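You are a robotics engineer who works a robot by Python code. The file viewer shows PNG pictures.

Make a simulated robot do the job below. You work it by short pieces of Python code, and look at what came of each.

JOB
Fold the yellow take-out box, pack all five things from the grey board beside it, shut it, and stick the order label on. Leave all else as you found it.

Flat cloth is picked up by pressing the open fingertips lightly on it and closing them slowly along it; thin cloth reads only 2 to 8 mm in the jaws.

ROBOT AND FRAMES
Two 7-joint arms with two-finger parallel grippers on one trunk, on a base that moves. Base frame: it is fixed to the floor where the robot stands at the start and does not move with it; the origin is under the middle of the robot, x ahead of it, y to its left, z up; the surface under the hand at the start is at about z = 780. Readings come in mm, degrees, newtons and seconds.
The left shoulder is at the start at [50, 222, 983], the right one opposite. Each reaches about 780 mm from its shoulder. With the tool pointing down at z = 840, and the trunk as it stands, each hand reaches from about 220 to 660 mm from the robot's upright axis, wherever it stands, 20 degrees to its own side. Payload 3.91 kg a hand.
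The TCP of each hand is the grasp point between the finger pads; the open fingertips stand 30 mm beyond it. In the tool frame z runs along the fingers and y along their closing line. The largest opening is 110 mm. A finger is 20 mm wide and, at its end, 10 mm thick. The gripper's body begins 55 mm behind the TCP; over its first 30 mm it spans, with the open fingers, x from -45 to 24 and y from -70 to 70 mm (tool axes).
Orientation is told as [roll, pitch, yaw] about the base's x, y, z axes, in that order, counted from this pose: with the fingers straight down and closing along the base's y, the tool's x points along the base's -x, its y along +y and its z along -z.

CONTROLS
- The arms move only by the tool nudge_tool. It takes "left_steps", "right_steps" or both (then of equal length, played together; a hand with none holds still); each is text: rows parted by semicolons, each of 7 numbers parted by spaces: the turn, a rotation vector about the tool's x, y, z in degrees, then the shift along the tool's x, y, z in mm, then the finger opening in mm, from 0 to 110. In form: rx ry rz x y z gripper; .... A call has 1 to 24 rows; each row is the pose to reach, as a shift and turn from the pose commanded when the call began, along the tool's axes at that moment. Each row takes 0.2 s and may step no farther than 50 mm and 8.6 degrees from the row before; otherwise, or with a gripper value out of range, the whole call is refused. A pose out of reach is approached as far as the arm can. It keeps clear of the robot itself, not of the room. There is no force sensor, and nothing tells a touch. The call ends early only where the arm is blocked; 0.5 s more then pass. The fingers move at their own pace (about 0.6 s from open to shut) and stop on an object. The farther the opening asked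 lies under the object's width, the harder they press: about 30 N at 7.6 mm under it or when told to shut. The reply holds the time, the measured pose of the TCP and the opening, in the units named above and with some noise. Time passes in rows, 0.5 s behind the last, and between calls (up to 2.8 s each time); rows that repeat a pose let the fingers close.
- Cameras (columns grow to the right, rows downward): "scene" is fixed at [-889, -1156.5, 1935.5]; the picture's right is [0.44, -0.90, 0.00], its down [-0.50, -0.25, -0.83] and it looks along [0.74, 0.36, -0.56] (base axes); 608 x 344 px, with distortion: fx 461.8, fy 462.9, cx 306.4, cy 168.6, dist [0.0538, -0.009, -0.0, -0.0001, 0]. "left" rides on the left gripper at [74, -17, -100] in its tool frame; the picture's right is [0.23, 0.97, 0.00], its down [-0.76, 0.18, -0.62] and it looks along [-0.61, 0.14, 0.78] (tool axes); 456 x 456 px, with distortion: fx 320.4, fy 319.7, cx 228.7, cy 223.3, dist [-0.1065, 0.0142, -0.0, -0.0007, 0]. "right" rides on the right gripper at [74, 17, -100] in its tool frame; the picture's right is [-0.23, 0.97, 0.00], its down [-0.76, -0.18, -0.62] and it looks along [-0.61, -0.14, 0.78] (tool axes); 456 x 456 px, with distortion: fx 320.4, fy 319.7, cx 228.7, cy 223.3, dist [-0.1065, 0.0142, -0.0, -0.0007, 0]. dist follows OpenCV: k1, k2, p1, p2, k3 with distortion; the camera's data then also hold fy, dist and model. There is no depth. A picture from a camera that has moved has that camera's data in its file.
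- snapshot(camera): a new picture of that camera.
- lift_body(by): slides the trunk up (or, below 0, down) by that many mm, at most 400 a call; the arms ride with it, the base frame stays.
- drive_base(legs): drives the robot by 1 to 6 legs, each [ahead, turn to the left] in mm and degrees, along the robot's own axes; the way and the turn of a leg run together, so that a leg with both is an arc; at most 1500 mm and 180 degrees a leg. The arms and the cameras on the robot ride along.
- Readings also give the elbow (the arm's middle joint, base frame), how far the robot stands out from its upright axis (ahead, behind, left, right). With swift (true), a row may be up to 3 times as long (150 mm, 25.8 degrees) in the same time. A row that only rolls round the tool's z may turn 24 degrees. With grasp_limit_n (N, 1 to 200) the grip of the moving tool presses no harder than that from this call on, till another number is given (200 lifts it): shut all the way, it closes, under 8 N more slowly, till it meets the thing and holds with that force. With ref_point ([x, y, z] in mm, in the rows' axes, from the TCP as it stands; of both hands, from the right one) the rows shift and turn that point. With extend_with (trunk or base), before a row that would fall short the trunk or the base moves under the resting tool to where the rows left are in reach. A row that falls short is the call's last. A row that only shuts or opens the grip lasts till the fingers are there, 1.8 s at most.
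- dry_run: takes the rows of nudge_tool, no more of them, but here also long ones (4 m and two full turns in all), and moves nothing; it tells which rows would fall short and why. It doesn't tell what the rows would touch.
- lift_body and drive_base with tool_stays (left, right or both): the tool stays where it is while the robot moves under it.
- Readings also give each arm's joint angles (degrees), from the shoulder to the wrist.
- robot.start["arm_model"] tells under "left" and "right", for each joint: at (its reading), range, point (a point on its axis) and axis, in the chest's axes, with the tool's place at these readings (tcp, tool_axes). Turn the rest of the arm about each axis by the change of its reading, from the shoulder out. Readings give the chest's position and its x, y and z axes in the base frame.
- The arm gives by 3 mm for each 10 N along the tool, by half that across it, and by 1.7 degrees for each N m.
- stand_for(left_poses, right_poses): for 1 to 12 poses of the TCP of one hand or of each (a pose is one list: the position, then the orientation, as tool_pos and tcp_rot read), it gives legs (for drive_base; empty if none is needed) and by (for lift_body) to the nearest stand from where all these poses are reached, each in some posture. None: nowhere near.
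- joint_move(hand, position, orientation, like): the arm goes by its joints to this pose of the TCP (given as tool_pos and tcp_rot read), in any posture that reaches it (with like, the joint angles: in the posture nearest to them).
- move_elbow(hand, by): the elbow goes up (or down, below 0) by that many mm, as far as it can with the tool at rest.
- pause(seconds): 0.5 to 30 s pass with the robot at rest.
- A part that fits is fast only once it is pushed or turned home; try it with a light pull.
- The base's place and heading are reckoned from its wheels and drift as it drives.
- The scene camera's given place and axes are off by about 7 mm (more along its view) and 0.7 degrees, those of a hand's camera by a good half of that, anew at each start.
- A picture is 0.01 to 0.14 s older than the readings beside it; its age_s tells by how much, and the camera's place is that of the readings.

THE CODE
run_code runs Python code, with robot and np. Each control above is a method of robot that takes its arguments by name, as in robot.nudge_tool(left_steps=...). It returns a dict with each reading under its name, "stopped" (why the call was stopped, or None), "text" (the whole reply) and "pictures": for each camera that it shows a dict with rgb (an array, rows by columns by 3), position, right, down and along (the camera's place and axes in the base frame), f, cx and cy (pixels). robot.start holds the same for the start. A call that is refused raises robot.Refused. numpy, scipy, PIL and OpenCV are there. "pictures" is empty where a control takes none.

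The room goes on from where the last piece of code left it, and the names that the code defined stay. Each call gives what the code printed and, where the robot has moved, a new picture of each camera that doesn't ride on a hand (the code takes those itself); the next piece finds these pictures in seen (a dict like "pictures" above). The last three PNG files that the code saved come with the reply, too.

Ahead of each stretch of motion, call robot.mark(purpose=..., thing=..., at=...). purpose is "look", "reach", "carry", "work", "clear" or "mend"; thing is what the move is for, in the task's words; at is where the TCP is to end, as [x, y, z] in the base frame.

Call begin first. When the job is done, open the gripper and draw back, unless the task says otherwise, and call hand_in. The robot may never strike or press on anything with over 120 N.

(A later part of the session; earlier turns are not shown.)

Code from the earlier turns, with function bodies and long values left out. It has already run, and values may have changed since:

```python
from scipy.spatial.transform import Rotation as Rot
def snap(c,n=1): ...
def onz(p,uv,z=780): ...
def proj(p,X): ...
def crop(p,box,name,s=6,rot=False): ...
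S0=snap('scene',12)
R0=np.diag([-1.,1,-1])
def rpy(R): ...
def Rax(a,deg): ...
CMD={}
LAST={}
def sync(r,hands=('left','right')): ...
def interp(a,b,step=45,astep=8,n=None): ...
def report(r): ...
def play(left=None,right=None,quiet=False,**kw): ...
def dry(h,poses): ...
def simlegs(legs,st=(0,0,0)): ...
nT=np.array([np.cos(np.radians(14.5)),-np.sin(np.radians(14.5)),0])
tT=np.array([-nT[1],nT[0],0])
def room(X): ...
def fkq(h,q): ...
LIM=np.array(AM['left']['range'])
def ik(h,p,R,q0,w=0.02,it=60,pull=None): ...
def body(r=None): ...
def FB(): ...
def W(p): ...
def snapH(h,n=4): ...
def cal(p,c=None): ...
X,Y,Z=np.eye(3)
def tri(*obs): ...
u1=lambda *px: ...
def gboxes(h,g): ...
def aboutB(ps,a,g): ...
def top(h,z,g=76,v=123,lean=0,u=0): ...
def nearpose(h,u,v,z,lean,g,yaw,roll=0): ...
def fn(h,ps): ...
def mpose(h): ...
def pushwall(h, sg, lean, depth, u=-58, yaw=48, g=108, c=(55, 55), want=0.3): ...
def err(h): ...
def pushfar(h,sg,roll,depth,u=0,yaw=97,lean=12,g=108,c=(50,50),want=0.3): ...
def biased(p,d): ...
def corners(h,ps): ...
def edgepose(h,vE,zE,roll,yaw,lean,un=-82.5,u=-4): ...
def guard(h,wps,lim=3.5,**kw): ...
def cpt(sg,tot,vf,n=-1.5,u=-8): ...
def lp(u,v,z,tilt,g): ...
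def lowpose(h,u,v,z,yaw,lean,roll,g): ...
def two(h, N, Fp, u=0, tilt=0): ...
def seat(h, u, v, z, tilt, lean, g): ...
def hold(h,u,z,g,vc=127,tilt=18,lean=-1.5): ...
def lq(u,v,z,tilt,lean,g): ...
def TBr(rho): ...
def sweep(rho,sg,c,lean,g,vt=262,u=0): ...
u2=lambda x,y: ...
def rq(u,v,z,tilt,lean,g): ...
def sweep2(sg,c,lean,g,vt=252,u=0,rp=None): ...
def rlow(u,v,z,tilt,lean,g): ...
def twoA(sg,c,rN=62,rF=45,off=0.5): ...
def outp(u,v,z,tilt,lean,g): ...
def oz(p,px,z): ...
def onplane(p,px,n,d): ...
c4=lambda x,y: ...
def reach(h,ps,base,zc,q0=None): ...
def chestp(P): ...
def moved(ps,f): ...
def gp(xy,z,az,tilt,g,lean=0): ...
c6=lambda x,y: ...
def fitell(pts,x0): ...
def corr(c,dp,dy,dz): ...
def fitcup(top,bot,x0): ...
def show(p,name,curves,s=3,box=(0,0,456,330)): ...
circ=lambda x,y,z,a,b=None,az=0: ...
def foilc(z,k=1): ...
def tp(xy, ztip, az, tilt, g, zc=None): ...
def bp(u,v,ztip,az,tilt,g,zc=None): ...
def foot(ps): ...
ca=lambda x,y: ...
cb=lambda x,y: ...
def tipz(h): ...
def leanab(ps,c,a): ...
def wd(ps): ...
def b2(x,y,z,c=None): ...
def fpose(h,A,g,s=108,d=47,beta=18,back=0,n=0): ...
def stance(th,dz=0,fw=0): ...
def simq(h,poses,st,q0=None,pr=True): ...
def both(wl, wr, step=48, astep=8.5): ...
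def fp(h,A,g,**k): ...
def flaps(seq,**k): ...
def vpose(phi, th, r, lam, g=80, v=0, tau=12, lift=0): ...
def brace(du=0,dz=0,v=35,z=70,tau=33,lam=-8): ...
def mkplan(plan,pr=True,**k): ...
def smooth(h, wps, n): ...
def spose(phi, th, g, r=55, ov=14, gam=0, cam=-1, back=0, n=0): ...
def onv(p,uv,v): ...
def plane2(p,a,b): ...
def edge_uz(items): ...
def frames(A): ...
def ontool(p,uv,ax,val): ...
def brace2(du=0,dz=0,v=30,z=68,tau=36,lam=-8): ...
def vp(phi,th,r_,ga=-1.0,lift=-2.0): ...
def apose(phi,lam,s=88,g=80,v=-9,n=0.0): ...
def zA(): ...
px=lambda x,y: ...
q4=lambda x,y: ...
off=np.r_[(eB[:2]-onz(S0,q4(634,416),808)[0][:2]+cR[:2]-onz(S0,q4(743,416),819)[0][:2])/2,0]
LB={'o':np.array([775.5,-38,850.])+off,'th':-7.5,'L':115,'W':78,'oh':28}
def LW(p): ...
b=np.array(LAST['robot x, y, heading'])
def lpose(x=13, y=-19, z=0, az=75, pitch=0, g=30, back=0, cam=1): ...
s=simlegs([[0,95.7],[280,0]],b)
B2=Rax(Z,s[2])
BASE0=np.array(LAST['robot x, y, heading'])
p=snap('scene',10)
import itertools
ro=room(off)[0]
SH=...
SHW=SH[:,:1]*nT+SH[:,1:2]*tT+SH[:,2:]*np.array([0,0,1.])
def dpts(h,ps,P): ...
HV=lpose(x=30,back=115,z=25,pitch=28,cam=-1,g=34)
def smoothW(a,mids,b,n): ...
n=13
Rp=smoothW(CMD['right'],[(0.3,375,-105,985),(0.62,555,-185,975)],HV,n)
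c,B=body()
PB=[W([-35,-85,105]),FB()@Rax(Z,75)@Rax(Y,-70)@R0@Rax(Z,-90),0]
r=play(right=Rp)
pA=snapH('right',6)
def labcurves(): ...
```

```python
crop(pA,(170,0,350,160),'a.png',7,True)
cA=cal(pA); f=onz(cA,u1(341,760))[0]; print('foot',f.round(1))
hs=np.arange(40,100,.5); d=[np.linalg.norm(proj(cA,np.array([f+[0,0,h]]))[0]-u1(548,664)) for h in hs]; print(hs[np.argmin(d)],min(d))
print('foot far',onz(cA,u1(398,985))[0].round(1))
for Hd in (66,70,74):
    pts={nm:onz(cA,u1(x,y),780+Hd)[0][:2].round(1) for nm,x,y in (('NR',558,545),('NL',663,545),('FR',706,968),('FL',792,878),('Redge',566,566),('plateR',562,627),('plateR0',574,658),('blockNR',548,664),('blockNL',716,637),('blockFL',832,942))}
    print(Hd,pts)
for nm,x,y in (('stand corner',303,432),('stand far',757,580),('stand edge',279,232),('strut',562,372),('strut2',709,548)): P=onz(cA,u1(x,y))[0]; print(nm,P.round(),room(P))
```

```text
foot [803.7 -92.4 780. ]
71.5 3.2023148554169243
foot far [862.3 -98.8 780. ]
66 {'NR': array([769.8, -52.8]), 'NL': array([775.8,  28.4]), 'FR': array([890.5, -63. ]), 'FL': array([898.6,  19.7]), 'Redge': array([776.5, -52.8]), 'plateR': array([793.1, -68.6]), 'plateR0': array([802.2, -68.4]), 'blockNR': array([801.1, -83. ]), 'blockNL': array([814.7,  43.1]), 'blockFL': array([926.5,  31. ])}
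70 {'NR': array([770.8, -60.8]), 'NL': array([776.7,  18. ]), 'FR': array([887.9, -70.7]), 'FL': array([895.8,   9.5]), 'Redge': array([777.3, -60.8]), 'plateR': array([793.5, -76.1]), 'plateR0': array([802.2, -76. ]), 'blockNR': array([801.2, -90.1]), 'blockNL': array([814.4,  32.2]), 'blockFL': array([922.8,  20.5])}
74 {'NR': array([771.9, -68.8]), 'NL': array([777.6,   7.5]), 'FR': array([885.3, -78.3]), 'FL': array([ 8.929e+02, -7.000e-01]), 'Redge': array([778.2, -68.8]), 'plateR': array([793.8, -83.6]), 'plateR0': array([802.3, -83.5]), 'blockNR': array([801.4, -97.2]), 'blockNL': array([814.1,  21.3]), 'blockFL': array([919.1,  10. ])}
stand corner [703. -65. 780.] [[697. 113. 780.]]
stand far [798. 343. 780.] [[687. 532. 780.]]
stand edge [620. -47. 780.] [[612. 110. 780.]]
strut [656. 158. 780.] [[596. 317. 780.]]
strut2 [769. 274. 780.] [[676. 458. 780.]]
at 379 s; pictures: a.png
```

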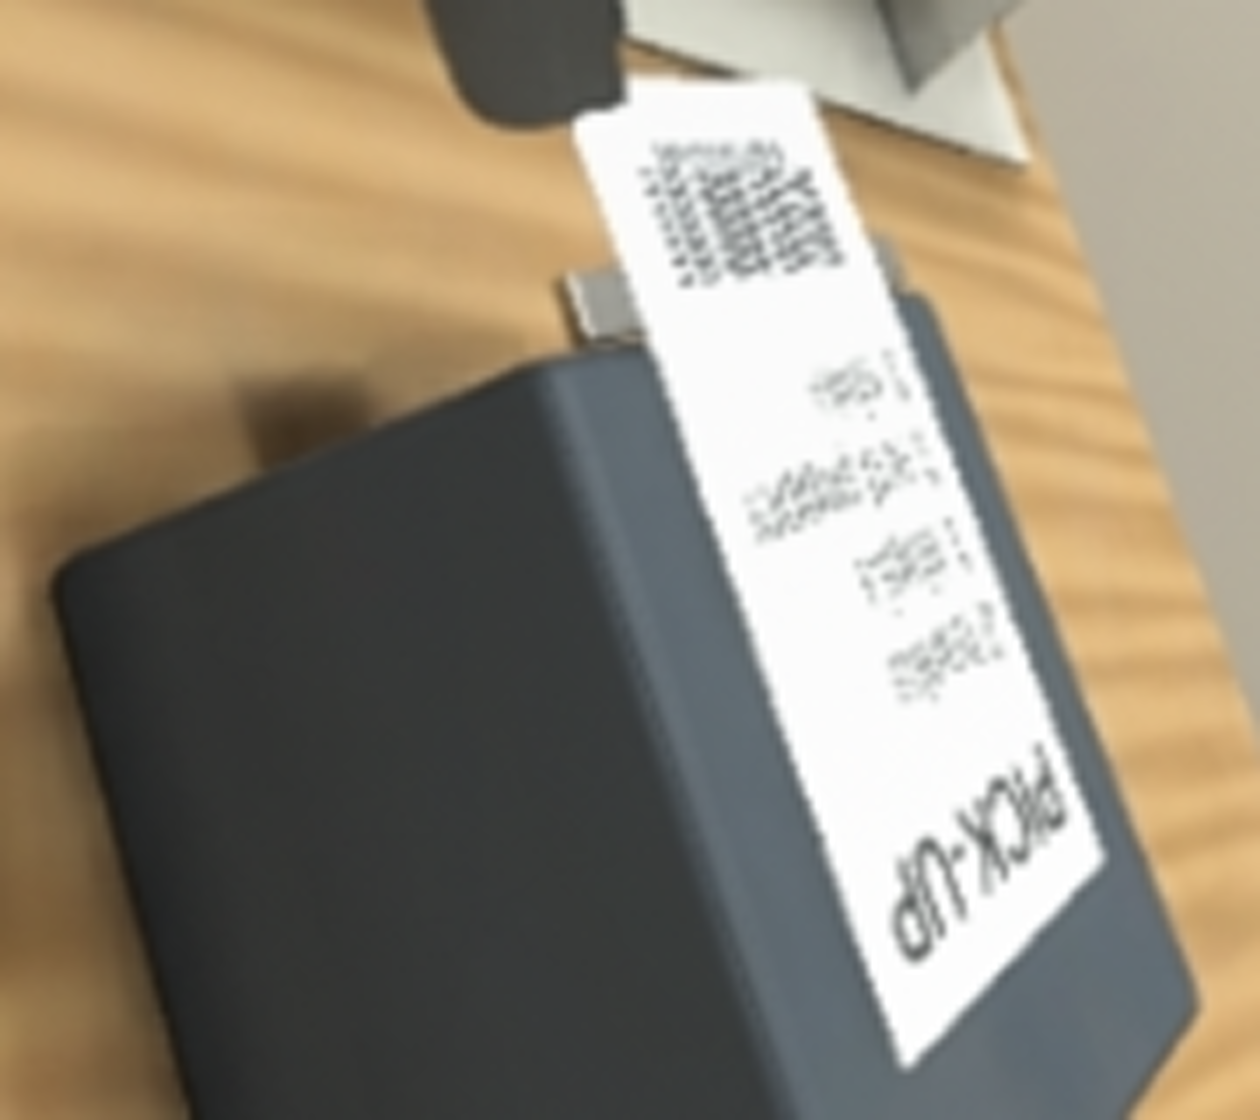

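```python
LB.update(o=np.array([774.1,-24.9,851.5]),th=-4.6,L=117,W=78,oh=31)
ro=np.array([8,10,0]); SH=np.array([[a_+ro[0],b_+ro[1],z_] for b_ in np.arange(100,530,12) for a_,z_ in [(505+110*t,780+262*t) for t in np.linspace(0,1,24)]+[(510+180*t,782) for t in np.linspace(0,1,14)]])
SHW=SH[:,:1]*nT+SH[:,1:2]*tT+SH[:,2:]*np.array([0,0,1.])
c,B=body(); S_=c+B@[50,-222,0]
for az in (30,38):
    kw=dict(x=13.5,y=-23,az=az,cam=-1)
    G=lpose(**kw,g=24); pre=lpose(**kw,back=42,g=28)
    Rp=interp(CMD['right'],pre,step=45,astep=8.5); print(az,len(Rp),[dpts('right',w,SHW)[0] for w in Rp+[G]],round(np.linalg.norm(G[0]-190*G[1][:,2]-S_)))
    a=dry('right',Rp+[G])
    for dz in (0,-90):
        simq('right',[pre,G],(c+[0,0,dz],B),q0=[30,60,-60,70,30,40,-40])
        simq('right',[pre,G],(c+[0,0,dz],B),q0=LAST['right_joint angles'])
print(room(pre[0]-190*pre[1][:,2]),room(G[0]-190*G[1][:,2]))
```

```text
30 6 [155, 132, 110, 84, 49, 14, 12] 573
right hand would fall short: row 4, 5, 6, 7 (row 4: joint 1, 2, 3 at its end (1 is at the shoulder); short by 22.0 mm and 7.0 degrees; another posture of the arm reaches the last pose; with extend_with the robot looks for a place from which the rows are in reach)
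right 0 [  16.   12.   48.   53.   10.   18. -104.] err 0.0 0.0 w 542 elb [-146.  546.  175.]
right 1 [  26.   21.   46.   33.    6.   25. -100.] err 0.0 0.0 w 573 elb [-103.  584.  208.]
right 0 [ 167.  144. -144.   74.   68.  -12. -120.] err 97.7 24.2 w 542 elb [-33. 419. 216.]
right 1 [ 167.  144. -144.   73.   65.  -10. -117.] err 111.3 22.1 w 573 elb [-33. 419. 216.]
right 0 [  13.   67.  -45.   77.  141.   62. -141.] err 0.0 0.0 w 484 elb [ 49. 501. 237.]
right 1 [  15.   60.  -35.   64.  134.   50. -143.] err 0.0 0.0 w 518 elb [ 31. 515. 209.]
right 0 [ 167.  144. -144.   87.   14.  -17.  -66.] err 66.2 17.2 w 484 elb [-33. 419. 126.]
right 1 [ 167.  144. -144.   84.   12.  -13.  -64.] err 80.9 15.8 w 518 elb [-33. 419. 126.]
38 6 [156, 133, 112, 90, 61, 28, 12] 573
right hand would fall short: row 4, 5, 6, 7 (row 4: joint 1, 2, 3 at its end (1 is at the shoulder); short by 15.0 mm and 4.0 degrees; another posture of the arm reaches the last pose; with extend_with the robot looks for a place from which the rows are in reach)
right 0 [  9.  20.  37.  53.  12.  18. -92.] err 0.0 0.0 w 542 elb [-110.  511.  177.]
right 1 [ 20.  27.  33.  33.   6.  25. -87.] err 0.0 0.0 w 573 elb [-79. 560. 209.]
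right 0 [ 167.  144. -144.   69.  115.  -14. -169.] err 84.9 19.6 w 542 elb [-33. 419. 216.]
right 1 [ 167.  144. -144.   69.  115.  -12. -169.] err 104.5 17.8 w 573 elb [-33. 419. 216.]
right 0 [  10.   73.  -49.   77.  135.   56. -130.] err 0.0 0.0 w 484 elb [ 59. 492. 258.]
right 1 [  12.   64.  -38.   64.  127.   44. -132.] err 0.0 0.0 w 518 elb [ 42. 505. 225.]
right 0 [ 167.  144. -144.   83.   36.  -11.  -89.] err 50.6 13.0 w 484 elb [-33. 419. 126.]
right 1 [ 167.  144. -144.   82.   36.   -9.  -89.] err 71.5 11.8 w 518 elb [-33. 419. 126.]
[[597. -46. 852.]] [[625. -15. 852.]]
at 379 s; pictures: scene
```

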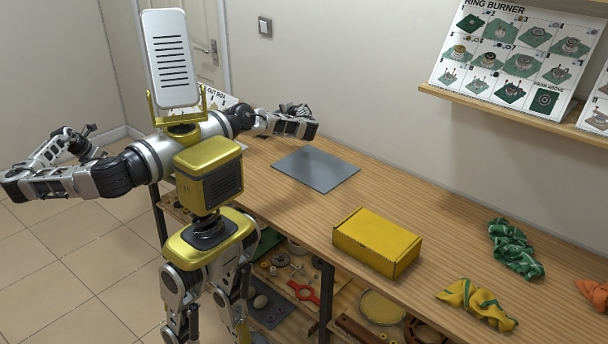

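```python
q=np.array(LAST['right_joint angles']); P,RR,pts,axs=fkq('right',q); print(pts.round(),axs.round(2))
c,B=body()
def circle(ps,dz,h='right'):
    S=pts[1]; Wr=B.T@(ps[0]-190*ps[1][:,2]-c-[0,0,dz]); L1=np.linalg.norm(pts[3]-pts[1]); L2=np.linalg.norm(pts[5]-pts[3]); d=Wr-S; D=np.linalg.norm(d)
    al=np.degrees(np.arccos(np.clip((L1**2+D**2-L2**2)/(2*L1*D),-1,1))); ax=axs[0]*np.sign(-axs[0][1])
    return round(D),round(al),round(np.degrees(np.arccos(d@ax/D))),(d/D).round(2)
for dz in (0,-60,-120,-180,-240):
    print(dz,'hover',circle(CMD['right'],dz),'| az30',circle(lpose(x=13.5,y=-23,az=30,cam=-1),dz),'| az55',circle(lpose(x=12,y=-21,az=55,cam=-1),dz))
for dz in (-120,-180,-240):
    for az in (35,55,75):
        print('dz',dz,'az',az); kw=dict(x=12,y=-21,az=az,cam=-1)
        qq=q.copy()
        for z in np.linspace(0,dz,5)[1:]:
            qq,e,a,el=ik('right',B.T@(CMD['right'][0]-c-[0,0,z]),B.T@CMD['right'][1],qq,it=30)
        for w in interp(CMD['right'],lpose(**kw,back=42),n=6)+[lpose(**kw)]:
            qq,e,a,el=ik('right',B.T@(w[0]-c-[0,0,dz]),B.T@w[1],qq,it=30)
        print('   ',qq.round(),round(e,1),round(a,1),(c+[0,0,dz]+B@el).round())
```

```text
[[  50. -158.    0.]
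 [  50. -222.    0.]
 [  26. -301.  -35.]
 [ -11. -489. -119.]
 [  40. -564. -147.]
 [ 177. -696. -192.]
 [ 225. -704. -218.]] [[ 0.   -1.    0.  ]
 [ 0.83  0.   -0.56]
 [-0.27 -0.88 -0.4 ]
 [-0.07 -0.39  0.92]
 [ 0.7  -0.67 -0.23]
 [-0.49 -0.22 -0.84]
 [ 0.87 -0.14 -0.47]]
0 hover (526, 26, 26, array([ 0.24, -0.9 , -0.37])) | az30 (573, 12, 58, array([ 0.53, -0.54, -0.66])) | az55 (588, 0, 50, array([ 0.42, -0.64, -0.64]))
-60 hover (507, 30, 21, array([ 0.25, -0.93, -0.27])) | az30 (535, 24, 55, array([ 0.57, -0.57, -0.59])) | az55 (551, 20, 47, array([ 0.45, -0.69, -0.57]))
-120 hover (494, 32, 17, array([ 0.25, -0.96, -0.15])) | az30 (502, 31, 52, array([ 0.61, -0.61, -0.51])) | az55 (519, 27, 43, array([ 0.47, -0.73, -0.49]))
-180 hover (489, 33, 15, array([ 0.26, -0.97, -0.03])) | az30 (474, 35, 50, array([ 0.64, -0.65, -0.41])) | az55 (492, 32, 40, array([ 0.5 , -0.77, -0.4 ]))
-240 hover (490, 33, 16, array([ 0.26, -0.96,  0.09])) | az30 (453, 39, 47, array([ 0.67, -0.68, -0.3 ])) | az55 (472, 36, 37, array([ 0.52, -0.8 , -0.29]))
dz -120 az 35
    [  83.   69. -139.   71.  157.   62. -115.] 0.0 0.0 [ 512. -319. 1077.]
dz -120 az 55
    [ 167.  144. -144.   80.  115.   -9. -169.] 56.8 1.4 [ 391. -449.  876.]
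dz -120 az 75
    [ 167.  134. -144.   70.  123.  -29. -169.] 51.1 7.8 [ 432. -450.  913.]
dz -180 az 35
    [ 167.  144. -144.   94.   -8.  -18.  -46.] 62.8 7.8 [ 391. -449.  816.]
dz -180 az 55
    [ 100.   85. -144.   74.  120.   42. -100.] 0.0 0.0 [ 517. -397. 1039.]
dz -180 az 75
    [ 167.  128. -144.   70.  128.  -29. -169.] 34.9 4.0 [ 450. -449.  874.]
dz -240 az 35
    [ 167.  133. -144.   95.    3.  -27.  -47.] 46.0 8.2 [ 435. -449.  796.]
dz -240 az 55
    [ 167.  129. -144.   85.   55.  -13.  -95.] 20.2 2.0 [ 449. -449.  812.]
dz -240 az 75
    [ 167.  122. -144.   69.  133.  -29. -169.] 21.4 1.1 [ 467. -447.  839.]
at 379 s; pictures: none, as the robot has not moved
```

```python
pc=B.T@(CMD['right'][0]-c); Rc=B.T@CMD['right'][1]; qq=q.copy()
for j2 in (110,100,92,84,76,68):
    pull=qq.copy(); pull[1]=j2-10; pull[0]-=6; pull[2]+=6
    for rep in range(3):
        qq,e,a,el=ik('right',pc,Rc,qq,it=14,pull=pull)
        if qq[1]<=j2: break
    print(qq.round(),round(e,1),round(a,1),(c+B@el).round())
kw=dict(x=13.5,y=-23,az=33,cam=-1)
def jl(q0,q1,n=8):
    for t in np.linspace(0,1,n+1)[1:]:
        P,RR,pp,_=fkq('right',q0+(q1-q0)*t); w=[c+B@P,B@RR,30]; print('  ',w[0].round(),w[1][:,2].round(2),'sheet',dpts('right',w,SHW)[0],'elb',(c+B@pp[3]).round())
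mid=lpose(**kw,back=70,z=45,pitch=12,g=30)
for q0 in ([50,45,-90,55,100,30,-80],[50,45,-90,55,100,-30,-160],[20,45,-40,55,100,30,-120]):
    q1,e,a,el=ik('right',B.T@(mid[0]-c),B.T@mid[1],q0,it=60); print(q1.round(),round(e,1),round(a,1)); jl(q,q1,6)
```

```text
[ 147.  120. -144.   61.  127.  -36. -161.] 0.0 0.0 [ 463. -491. 1102.]
[ 147.  120. -144.   61.  127.  -36. -161.] 0.0 0.0 [ 463. -491. 1102.]
[ 147.  120. -144.   61.  127.  -36. -161.] 0.0 0.0 [ 463. -491. 1102.]
[ 147.  120. -144.   61.  127.  -36. -161.] 0.0 0.0 [ 463. -491. 1102.]
[ 147.  120. -144.   61.  127.  -36. -161.] 0.0 0.0 [ 463. -491. 1102.]
[ 147.  120. -144.   61.  127.  -36. -161.] 0.0 0.0 [ 463. -491. 1102.]
[  47.   78.  -95.   86.  158.   61. -132.] 0.0 0.0
   [ 817. -210. 1002.] [ 0.54  0.73 -0.42] sheet 201 elb [ 479. -499. 1154.]
   [ 835. -187. 1046.] [ 0.67  0.67 -0.32] sheet 196 elb [ 492. -488. 1192.]
   [ 827. -146. 1061.] [ 0.73  0.64 -0.24] sheet 157 elb [ 504. -461. 1215.]
   [ 798. -105. 1040.] [ 0.77  0.61 -0.18] sheet 100 elb [ 512. -428. 1218.]
   [754. -84. 988.] [ 0.81  0.56 -0.17] sheet 47 elb [ 516. -398. 1202.]
   [699. -96. 917.] [ 0.86  0.47 -0.21] sheet 42 elb [ 512. -378. 1170.]
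[  22.   -2.   64.   86.   22.  -22. -134.] 0.0 0.0
   [ 814. -117. 1205.] [ 0.46  0.84 -0.28] sheet 219 elb [ 506. -455. 1207.]
   [ 698.   42. 1378.] [ 0.31  0.95 -0.04] sheet 271 elb [ 517. -364. 1252.]
   [ 558.  140. 1448.] [0.07 0.97 0.21] sheet 307 elb [ 498. -264. 1225.]
   [ 542.  156. 1429.] [0.11 0.9  0.42] sheet 264 elb [ 447. -200. 1140.]
   [ 651.  106. 1252.] [0.51 0.8  0.33] sheet 115 elb [ 366. -198. 1034.]
   [699. -96. 917.] [ 0.86  0.47 -0.21] sheet 42 elb [ 256. -258.  955.]
[   5.   73.  -41.   86.  153.   57. -145.] 0.0 0.0
   [ 831. -221. 1037.] [ 0.57  0.72 -0.39] sheet 219 elb [ 480. -504. 1168.]
   [ 844. -177. 1107.] [ 0.67  0.69 -0.26] sheet 210 elb [ 495. -485. 1213.]
   [ 821. -104. 1122.] [ 0.69  0.71 -0.15] sheet 148 elb [ 508. -449. 1229.]
   [ 778.  -48. 1080.] [ 0.7   0.7  -0.11] sheet 65 elb [ 515. -413. 1214.]
   [ 734.  -41. 1003.] [ 0.76  0.64 -0.13] sheet 8 elb [ 512. -398. 1175.]
   [699. -96. 917.] [ 0.86  0.47 -0.21] sheet 42 elb [ 499. -412. 1130.]
at 379 s; pictures: none, as the robot has not moved
```

```python
robot.mark(purpose='reach',thing='order label',at=list(lpose(**kw)[0].round()))
r=robot.move_elbow(hand='right',by=150); LAST.update(r); print(r['stopped'],r['right_joint angles'],r['right_elbow'],r['right_tool_pos'],r['chest position']); sync(r,['right'])
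for az in (33,45):
    k2=dict(kw,az=az); G=lpose(**k2,g=24); pre=lpose(**k2,back=42,g=28)
    a=dry('right',interp(CMD['right'],pre,step=45,astep=8.5)+[G])
```

```text
None [144.1, 117.5, -145.6, 60.4, 134.2, -34.2, -164.0] [466.5, -489.9, 1113.5] [772.8, -198.0, 946.3] [-8.7, -371.6, 1227.0]
right hand would fall short: row 4, 5, 6, 7 (row 4: joint 1, 2, 3 at its end (1 is at the shoulder); short by 19.0 mm and 5.0 degrees; another posture of the arm reaches the last pose; with extend_with the robot looks for a place from which the rows are in reach)
right hand would fall short: row 3, 4, 5, 6 (row 3: joint 1, 3, 7 at its end (1 is at the shoulder); short by 7.0 mm and 2.0 degrees; another posture of the arm reaches the last pose; with extend_with the robot looks for a place from which the rows are in reach)
at 380 s; pictures: scene
```

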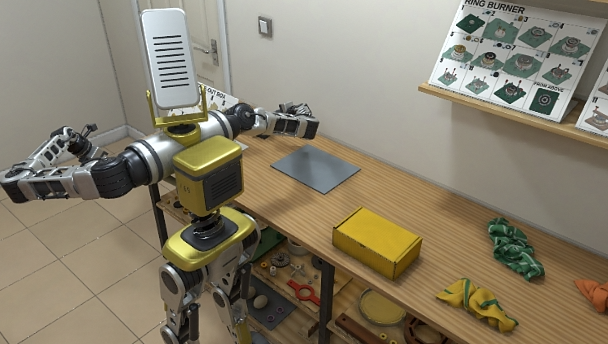

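```python
rng=np.random.default_rng(0); q=np.array(LAST['right_joint angles']); c,B=body()
def sols(ps,dz=0,N=60,st=None):
    c_,B_=st or (c+[0,0,dz],B); out=[]
    for i in range(N):
        q0=rng.uniform(LIM[:,0]+15,LIM[:,1]-15); q1,e,a,el=ik('right',B_.T@(ps[0]-c_),B_.T@ps[1],q0,it=45)
        if e<0.5 and a<0.3 and not any(np.abs(q1-o).max()<9 for o in out): out.append(q1)
    return out
def evalpath(q0,q1,n=14):
    P0=fkq('right',q0)[0]; P1=fkq('right',q1)[0]; dev=0; shd=1e9; zmin=1e9; amax=0
    for t in np.linspace(0,1,n+1):
        P,RR,pp,_=fkq('right',q0+(q1-q0)*t); w=[c+B@P,B@RR,30]; d=P1-P0; k=np.clip((P-P0)@d/max(d@d,1),0,1); dev=max(dev,np.linalg.norm(P-P0-k*d))
        shd=min(shd,dpts('right',w,SHW)[0]); cs=np.array([w[0]+w[1]@np.array(x) for b in gboxes('right',30).values() for x in itertools.product(*b)]); zmin=min(zmin,cs[:,2].min()); amax=max(amax,(cs@nT).max())
    return round(dev),shd,round(zmin),round(amax)
marg=lambda q_: round(float(np.minimum(q_-LIM[:,0],LIM[:,1]-q_).min()))
kw=dict(x=13.5,y=-23,az=38,cam=-1)
mid=lpose(**dict(kw,az=42),back=80,z=45,pitch=12,g=30); print(mid[0].round())
for s_ in sorted(sols(mid,N=150),key=lambda s_:(np.sign(s_[5]),s_[2])): print(s_.round(),'margin',marg(s_),evalpath(q,s_),'elb',(c+B@fkq('right',s_)[2][3]).round())
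print('wall foot',room(onz(cal(pA),u1(860,800))[0]), room(onz(S0,np.array([480,204.]))[0]))
```

```text
[ 699. -115.  920.]
[  85.   80. -144.   87.  -31.  -58.   64.] margin 3 (93, 66, 854, 885) elb [ 517. -375. 1205.]
[  78.   81. -135.   87.  -32.  -57.   62.] margin 12 (94, 66, 861, 885) elb [ 516. -382. 1200.]
[  64.   82. -119.   87.  -33.  -56.   59.] margin 28 (95, 66, 872, 887) elb [ 515. -392. 1194.]
[  52.   83. -105.   87.  -34.  -55.   58.] margin 42 (98, 66, 874, 893) elb [ 514. -398. 1189.]
[ 44.  83. -96.  87. -34. -54.  56.] margin 51 (100, 66, 874, 897) elb [ 513. -402. 1186.]
[ 28.  83. -78.  87. -35. -53.  55.] margin 57 (104, 66, 874, 902) elb [ 511. -409. 1180.]
[ 19.  83. -68.  87. -35. -53.  53.] margin 57 (106, 66, 874, 904) elb [ 510. -413. 1177.]
[  6.  82. -53.  87. -36. -52.  51.] margin 57 (108, 66, 874, 907) elb [ 508. -419. 1171.]
[ -3.  81. -42.  87. -37. -50.  49.] margin 57 (108, 65, 874, 911) elb [ 506. -425. 1164.]
[-22.  72. -13.  87. -40. -44.  38.] margin 44 (110, 27, 874, 916) elb [ 489. -452. 1129.]
[-24.  57.   5.  87. -41. -34.  20.] margin 42 (165, -23, 874, 914) elb [ 453. -474. 1073.]
[-19.  42.  18.  87. -34. -24.  -6.] margin 47 (242, -20, 874, 916) elb [ 406. -470. 1016.]
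[-17.  38.  22.  87. -30. -22. -15.] margin 49 (270, -17, 874, 916) elb [ 392. -464. 1002.]
[-14.  31.  27.  87. -20. -19. -35.] margin 52 (319, -14, 874, 915) elb [ 369. -450.  981.]
[-11.  27.  31.  87. -10. -17. -50.] margin 50 (352, -14, 874, 914) elb [ 354. -437.  969.]
[-10.  25.  33.  87.  -4. -17. -59.] margin 48 (371, -15, 874, 913) elb [ 345. -429.  963.]
[ -8.  23.  36.  87.   3. -17. -70.] margin 46 (392, -18, 874, 913) elb [ 337. -420.  957.]
[ -6.  20.  39.  87.  10. -18. -81.] margin 43 (415, -19, 874, 911) elb [ 327. -408.  951.]
[  -1.   15.   44.   87.   23.  -20. -102.] margin 38 (460, -13, 874, 911) elb [ 309. -383.  943.]
[   2.   12.   48.   87.   29.  -21. -112.] margin 35 (483, -15, 874, 911) elb [ 300. -368.  940.]
[  13.    4.   61.   87.   39.  -30. -140.] margin 27 (568, -14, 874, 912) elb [ 274. -305.  942.]
[  34.   -2.   85.   87.   40.  -44. -169.] margin 3 (678, 6, 874, 913) elb [ 265. -210.  981.]
[ 60.   2. 114.  87.  29. -60. 162.] margin 10 (763, 66, 874, 908) elb [ 305. -131. 1073.]
[ 69.   7. 125.  87.  23. -65. 151.] margin 21 (774, 66, 874, 910) elb [ 332. -121. 1113.]
[ 76.  13. 133.  87.  18. -68. 142.] margin 14 (781, 66, 874, 911) elb [ 359. -121. 1145.]
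[ 85.  22. 144.  87.   9. -71. 129.] margin 3 (786, 66, 874, 941) elb [ 400. -138. 1187.]
[  85.   80. -144.   87.  149.   58. -116.] margin 3 (65, 66, 874, 889) elb [ 517. -375. 1205.]
[  47.   83.  -99.   87.  146.   55. -123.] margin 18 (98, 65, 874, 902) elb [ 513. -400. 1187.]
[  34.   83.  -85.   87.  145.   54. -125.] margin 19 (113, 61, 874, 906) elb [ 512. -406. 1183.]
[  20.   83.  -69.   87.  145.   53. -126.] margin 19 (129, 57, 874, 911) elb [ 511. -412. 1177.]
[  10.   82.  -58.   87.  144.   52. -128.] margin 20 (141, 50, 874, 914) elb [ 509. -417. 1173.]
[ -18.   75.  -21.   87.  141.   47. -137.] margin 23 (188, 14, 874, 922) elb [ 496. -443. 1143.]
[ -23.   51.   11.   87.  140.   30. -169.] margin 3 (272, -23, 874, 919) elb [ 435. -476. 1049.]
[-18.  40.  20.  87. 148.  23. 169.] margin 3 (335, -15, 874, 904) elb [ 398. -467. 1008.]
[-14.  31.  27.  87. 161.  19. 144.] margin 3 (393, -15, 874, 904) elb [ 368. -449.  980.]
[  -3.   17.   42.   87. -161.   19.   85.] margin 3 (498, -14, 874, 922) elb [ 315. -392.  945.]
[  10.    6.   57.   87. -143.   27.   47.] margin 21 (596, -14, 874, 920) elb [ 281. -325.  939.]
[  17.    3.   65.   87. -140.   32.   34.] margin 24 (644, -12, 874, 920) elb [ 270. -289.  945.]
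[  25.   -1.   75.   87. -139.   38.   22.] margin 22 (696, -8, 874, 922) elb [ 264. -248.  960.]
[  36.   -2.   87.   87. -141.   46.    8.] margin 21 (752, 22, 874, 924) elb [ 266. -201.  987.]
[  58.    1.  111.   87. -150.   59.  -15.] margin 14 (825, 66, 874, 928) elb [ 298. -137. 1062.]
[  75.   11.  131.   87. -161.   67.  -35.] margin 3 (857, 66, 874, 932) elb [ 352. -120. 1137.]
wall foot [[840. 588. 780.]] [[ 989. -919.  780.]]
at 380 s; pictures: none, as the robot has not moved
```

```python
try:
    r=robot.joint_move(hand='right',position=[float(x) for x in mid[0]],orientation=[float(x) for x in rpy(mid[1])],like=[35,83,-86,87,-34,-54,55]); LAST.update(r); sync(r,['right']); report(r)
except robot.Refused as e: print('refused',e)
pB=snapH('right',6); show(pB,'a.png',labcurves())
G=lpose(**kw,g=24); pre=lpose(**kw,back=40,g=28); a=dry('right',interp(CMD['right'],pre,step=45,astep=8.5)+[G])
```

```text
left [68.0, 115.8, 990.6] [9.9, 35.7, 178.0] open 0.2 err [-0.1  0.2  0. ] 0.0 q [73.2, 30.4, -80.7, 81.7, -75.9, 63.9, -39.1] elb [-286.9, 8.1, 1151.5]
right [698.9, -114.2, 919.6] [-78.0, 0.1, 127.3] open 34.2 err [0. 0. 0.] 0.0 q [32.3, 83.1, -82.8, 87.3, -34.4, -53.6, 54.9] elb [512.3, -404.7, 1181.7]
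t 384.8 stopped None chest [-8.9, -371.3, 1227.8] base [-13.5, -370.5, 77.5]
every row is in reach
at 385 s; pictures: scene, a.png
```

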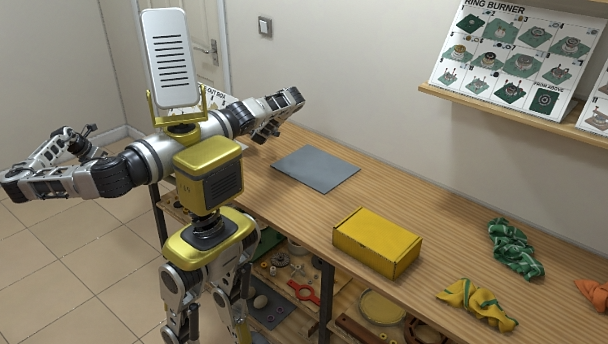

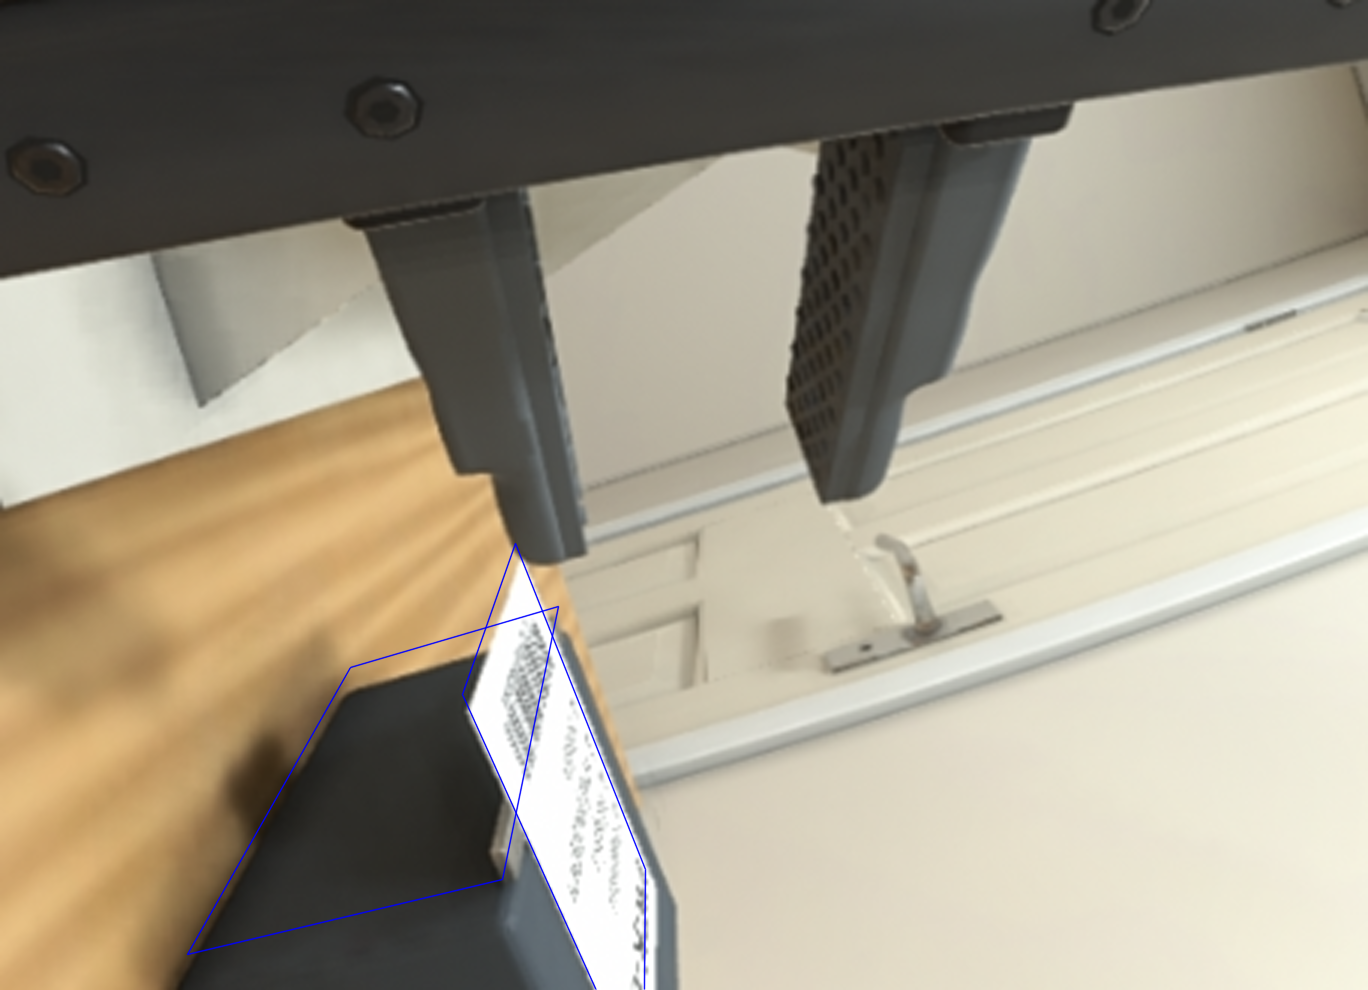

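```python
def triW(*obs):
    t=tri(*obs); return W(t[:3]),t[3]
def inL(P): return ((P-LB['o'])@Rax(Z,LB['th'])).round(1)
for nm,a_,b_ in (('NL',(663,545),(520,560)),('NR',(558,545),(468,711)),('FL',(792,878),(657,888)),('plate',(562,627),(494,848))):
    P,e=triW((pA,u1(*a_)),(pB,u1(*b_))); print(nm,P.round(1),inL(P),e)
cB=cal(pB); print('block foot',[inL(onz(cB,u1(x,y))[0]) for x,y in ((345,696),(180,985))])
crop(pB,(210,0,330,160),'a.png',7,True)
print(np.linalg.norm(G[0]-190*G[1][:,2]-(c+B@[50,-222,0])))
```

```text
NL [778.    4.1 854.6] [ 1.6 29.2  3.1] 0.7
NR [771.9 -68.8 853.6] [  1.4 -43.9   2.1] 0.3
FL [891.4  -6.7 856.2] [115.4  27.6   4.7] 0.1
plate [793.8 -83.3 853. ] [ 24.3 -56.7   1.5] 0.8
block foot [array([ 36.3,  50.1, -71.5]), array([ 34.6, -62.2, -71.5])]
572.5778174586403
at 385 s; pictures: a.png
```

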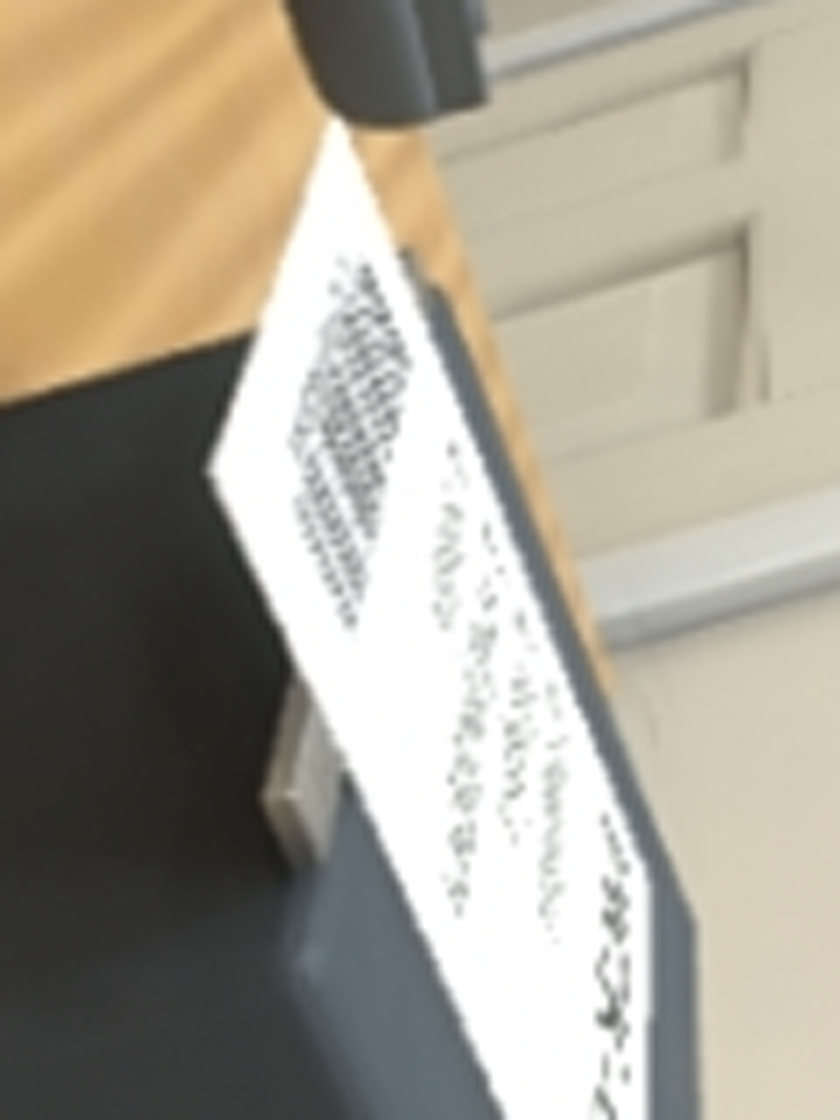

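```python
LB.update(o=np.array([775.0,-32.3,853.6]),th=-5.1,L=114,W=74,oh=33)
kw=dict(x=13,y=-20,az=38,cam=-1)
G=lpose(**kw,g=20); pre=lpose(**kw,back=30,g=26)
Rp=interp(CMD['right'],pre,n=3); Rp[0][0]-=Rp[0][1][:,2]*4; Rp[1][0]-=Rp[1][1][:,2]*8
a=dry('right',Rp+[G])
if 'every row' in a['text']:
    r=play(right=Rp); pC=snapH('right',6); show(pC,'a.png',labcurves()[:1]+foot(G)); crop(pC,(180,60,330,200),'b.png',7,True)
```

```text
every row is in reach
left [67.9, 116.0, 990.8] [9.9, 35.7, 178.0] open 0.2 err [-0.2  0.4  0.2] 0.0 q [73.2, 30.4, -80.6, 81.7, -75.9, 63.9, -39.1] elb [-286.9, 8.1, 1151.5]
right [734.4, -87.8, 853.7] [-89.8, -0.4, 122.9] open 26.2 err [-0.6 -1.3  0.1] 0.4 q [30.7, 58.7, -82.5, 50.1, -46.6, -58.0, 69.6] elb [475.9, -336.6, 1078.2]
t 386.2 stopped None chest [-8.8, -371.2, 1227.8] base [-13.5, -370.5, 77.5]
at 386 s; pictures: scene, a.png, b.png
```

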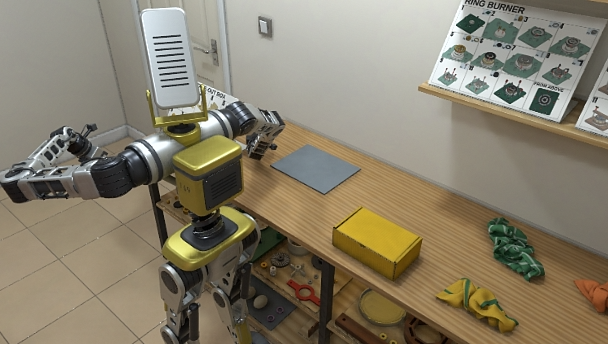

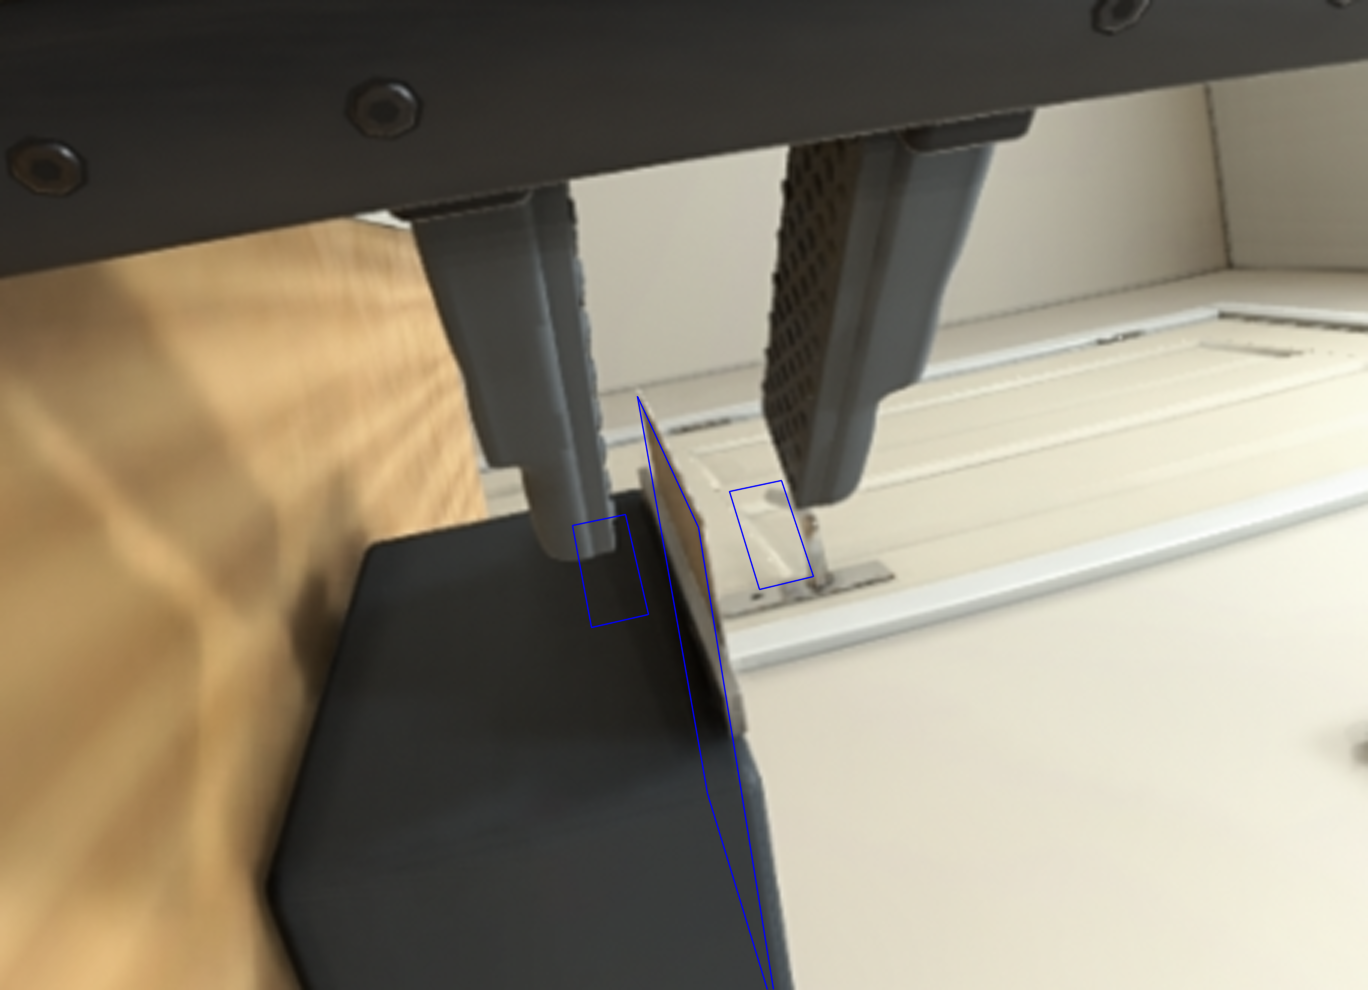

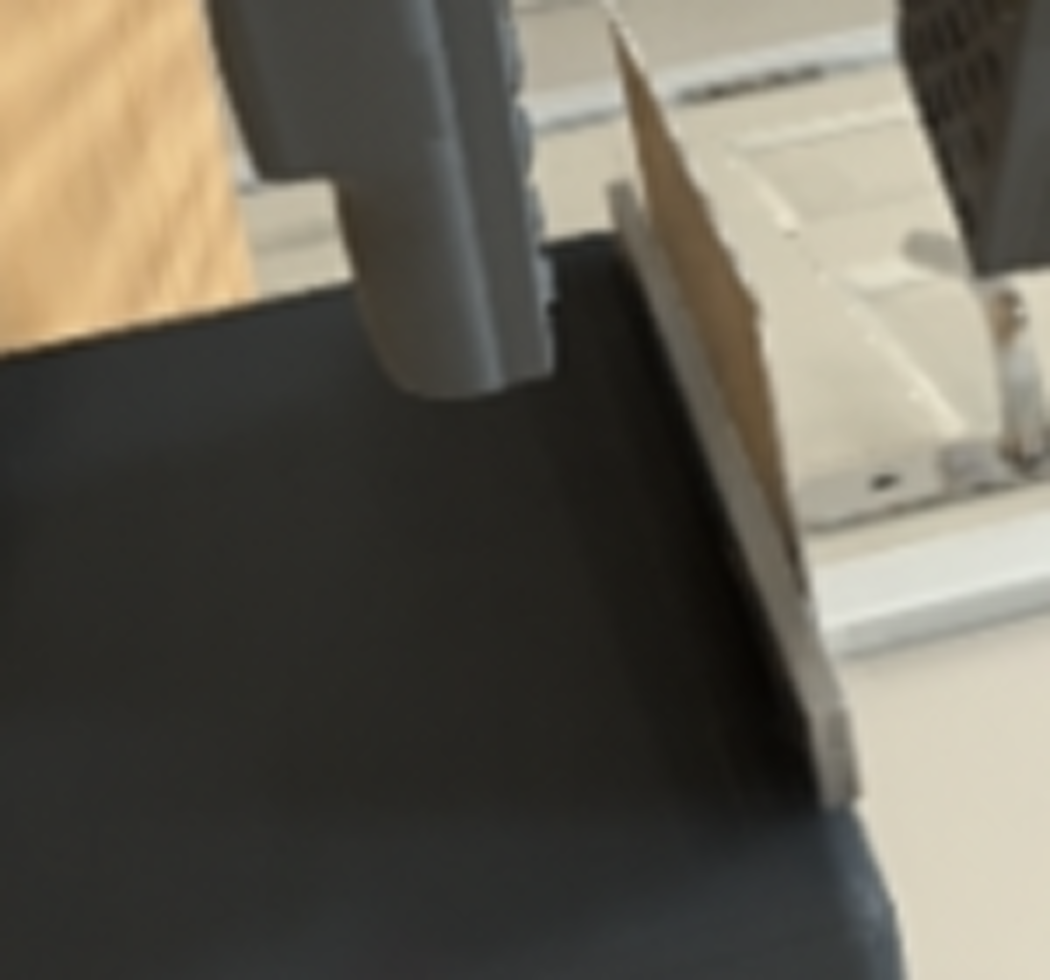

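```python
LB['o']+=[0,0,0.4]
G=lpose(**kw,g=16); G[0]+=[0.5,1.0,0]
r=play(right=[[G[0]-G[1][:,2]*10,G[1],20],G],quiet=True); print(err('right').round(1))
g=[G[0],G[1],0]
r=play(right=[g],quiet=True); print(err('right').round(1),LAST['right_opening'])
pD=snapH('right',4); show(pD,'a.png',labcurves()[:1])
def peel(ps,ang,dx=0,dz=0):
    # turn about the label's far edge (near end rising), then shift in the label's frame
    Q=Rax(Z,LB['th'])@Rax(Y,ang)@Rax(Z,-LB['th']); c_=LW((LB['L'],0,0))
    return [c_+Q@(ps[0]-c_)+Rax(Z,LB['th'])@[dx,0,dz],Q@ps[1],ps[2]]
print((peel(g,4)[0]-g[0]).round(1))
if LAST['right_opening']>0.05:
    robot.mark(purpose='work',thing='peel the order label off its dispenser',at=list(peel(g,12,-20,30)[0].round()))
    r=play(right=[peel(g,1.5),peel(g,4,-1)],quiet=True); print(err('right').round(1),LAST['right_opening'])
    pE=snapH('right',4); show(pE,'b.png',labcurves())
```

```text
[-0.4 -0.5  0.8]
[-0.7 -0.8  1.1] 0.0
[ 0.3 -0.   8.7]
at 388 s; pictures: scene, a.png
```

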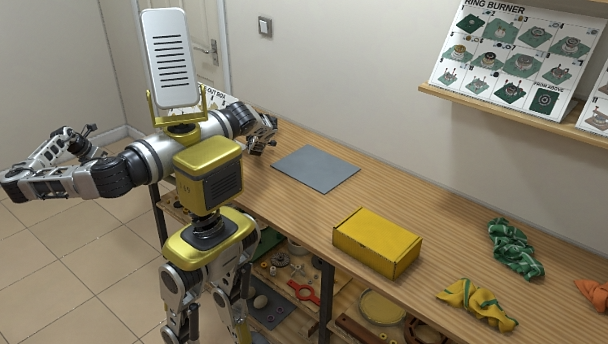

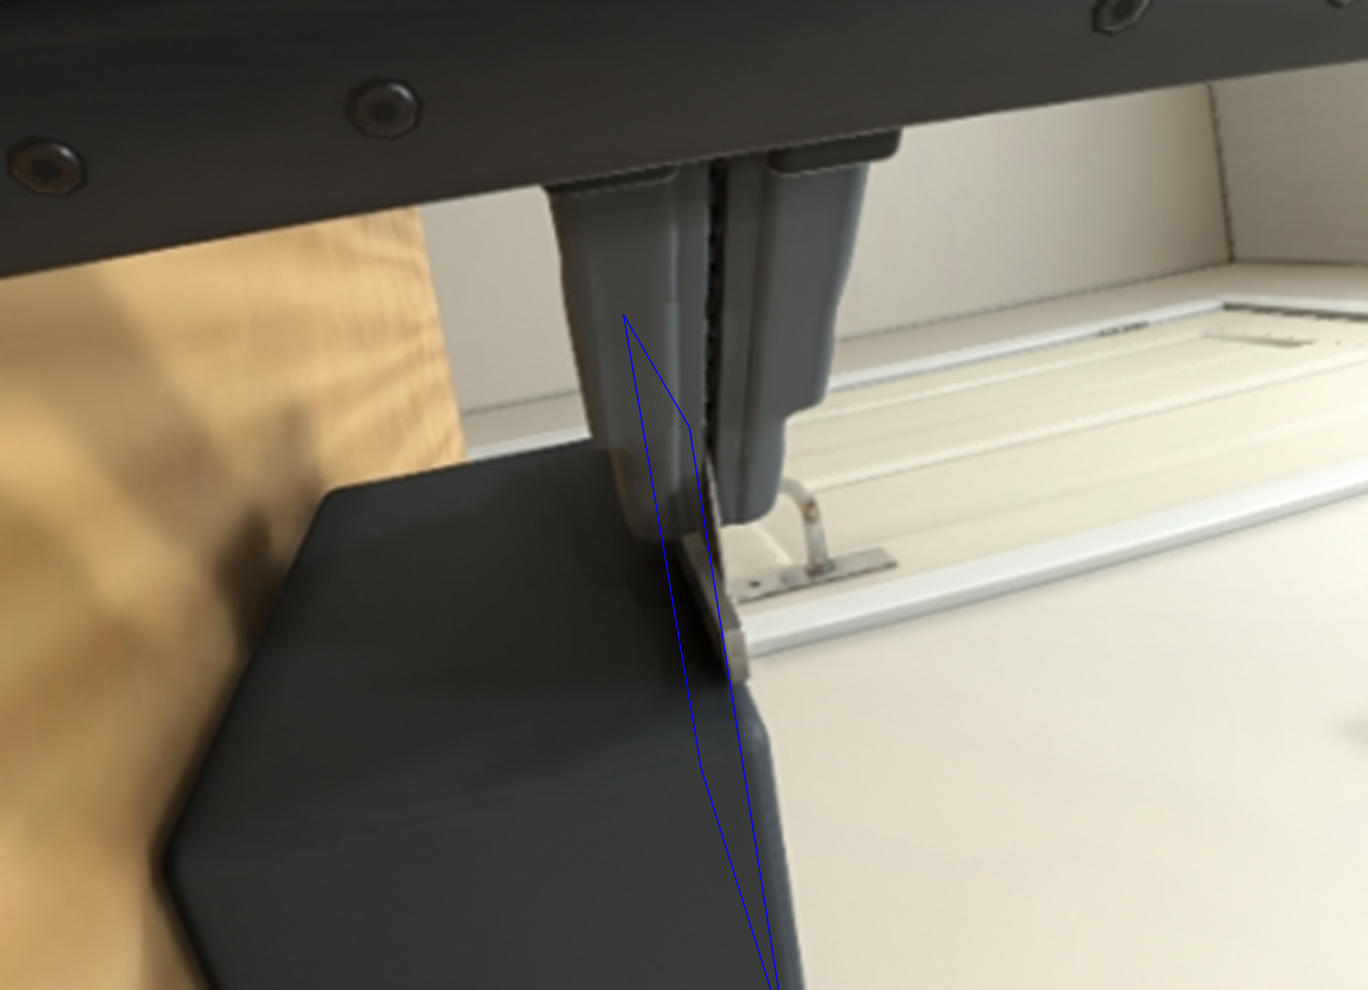

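```python
robot.mark(purpose='work',thing='peel the order label off its dispenser',at=list(peel(g,12,-20,30)[0].round()))
r=play(right=[peel(g,1.5),peel(g,4,-1)],quiet=True); print(err('right').round(1),LAST['right_opening'])
pE=snapH('right',4); show(pE,'b.png',labcurves())
```

```text
[ 1.4  0.4 -0.1] 0.0
at 388 s; pictures: scene, b.png
```

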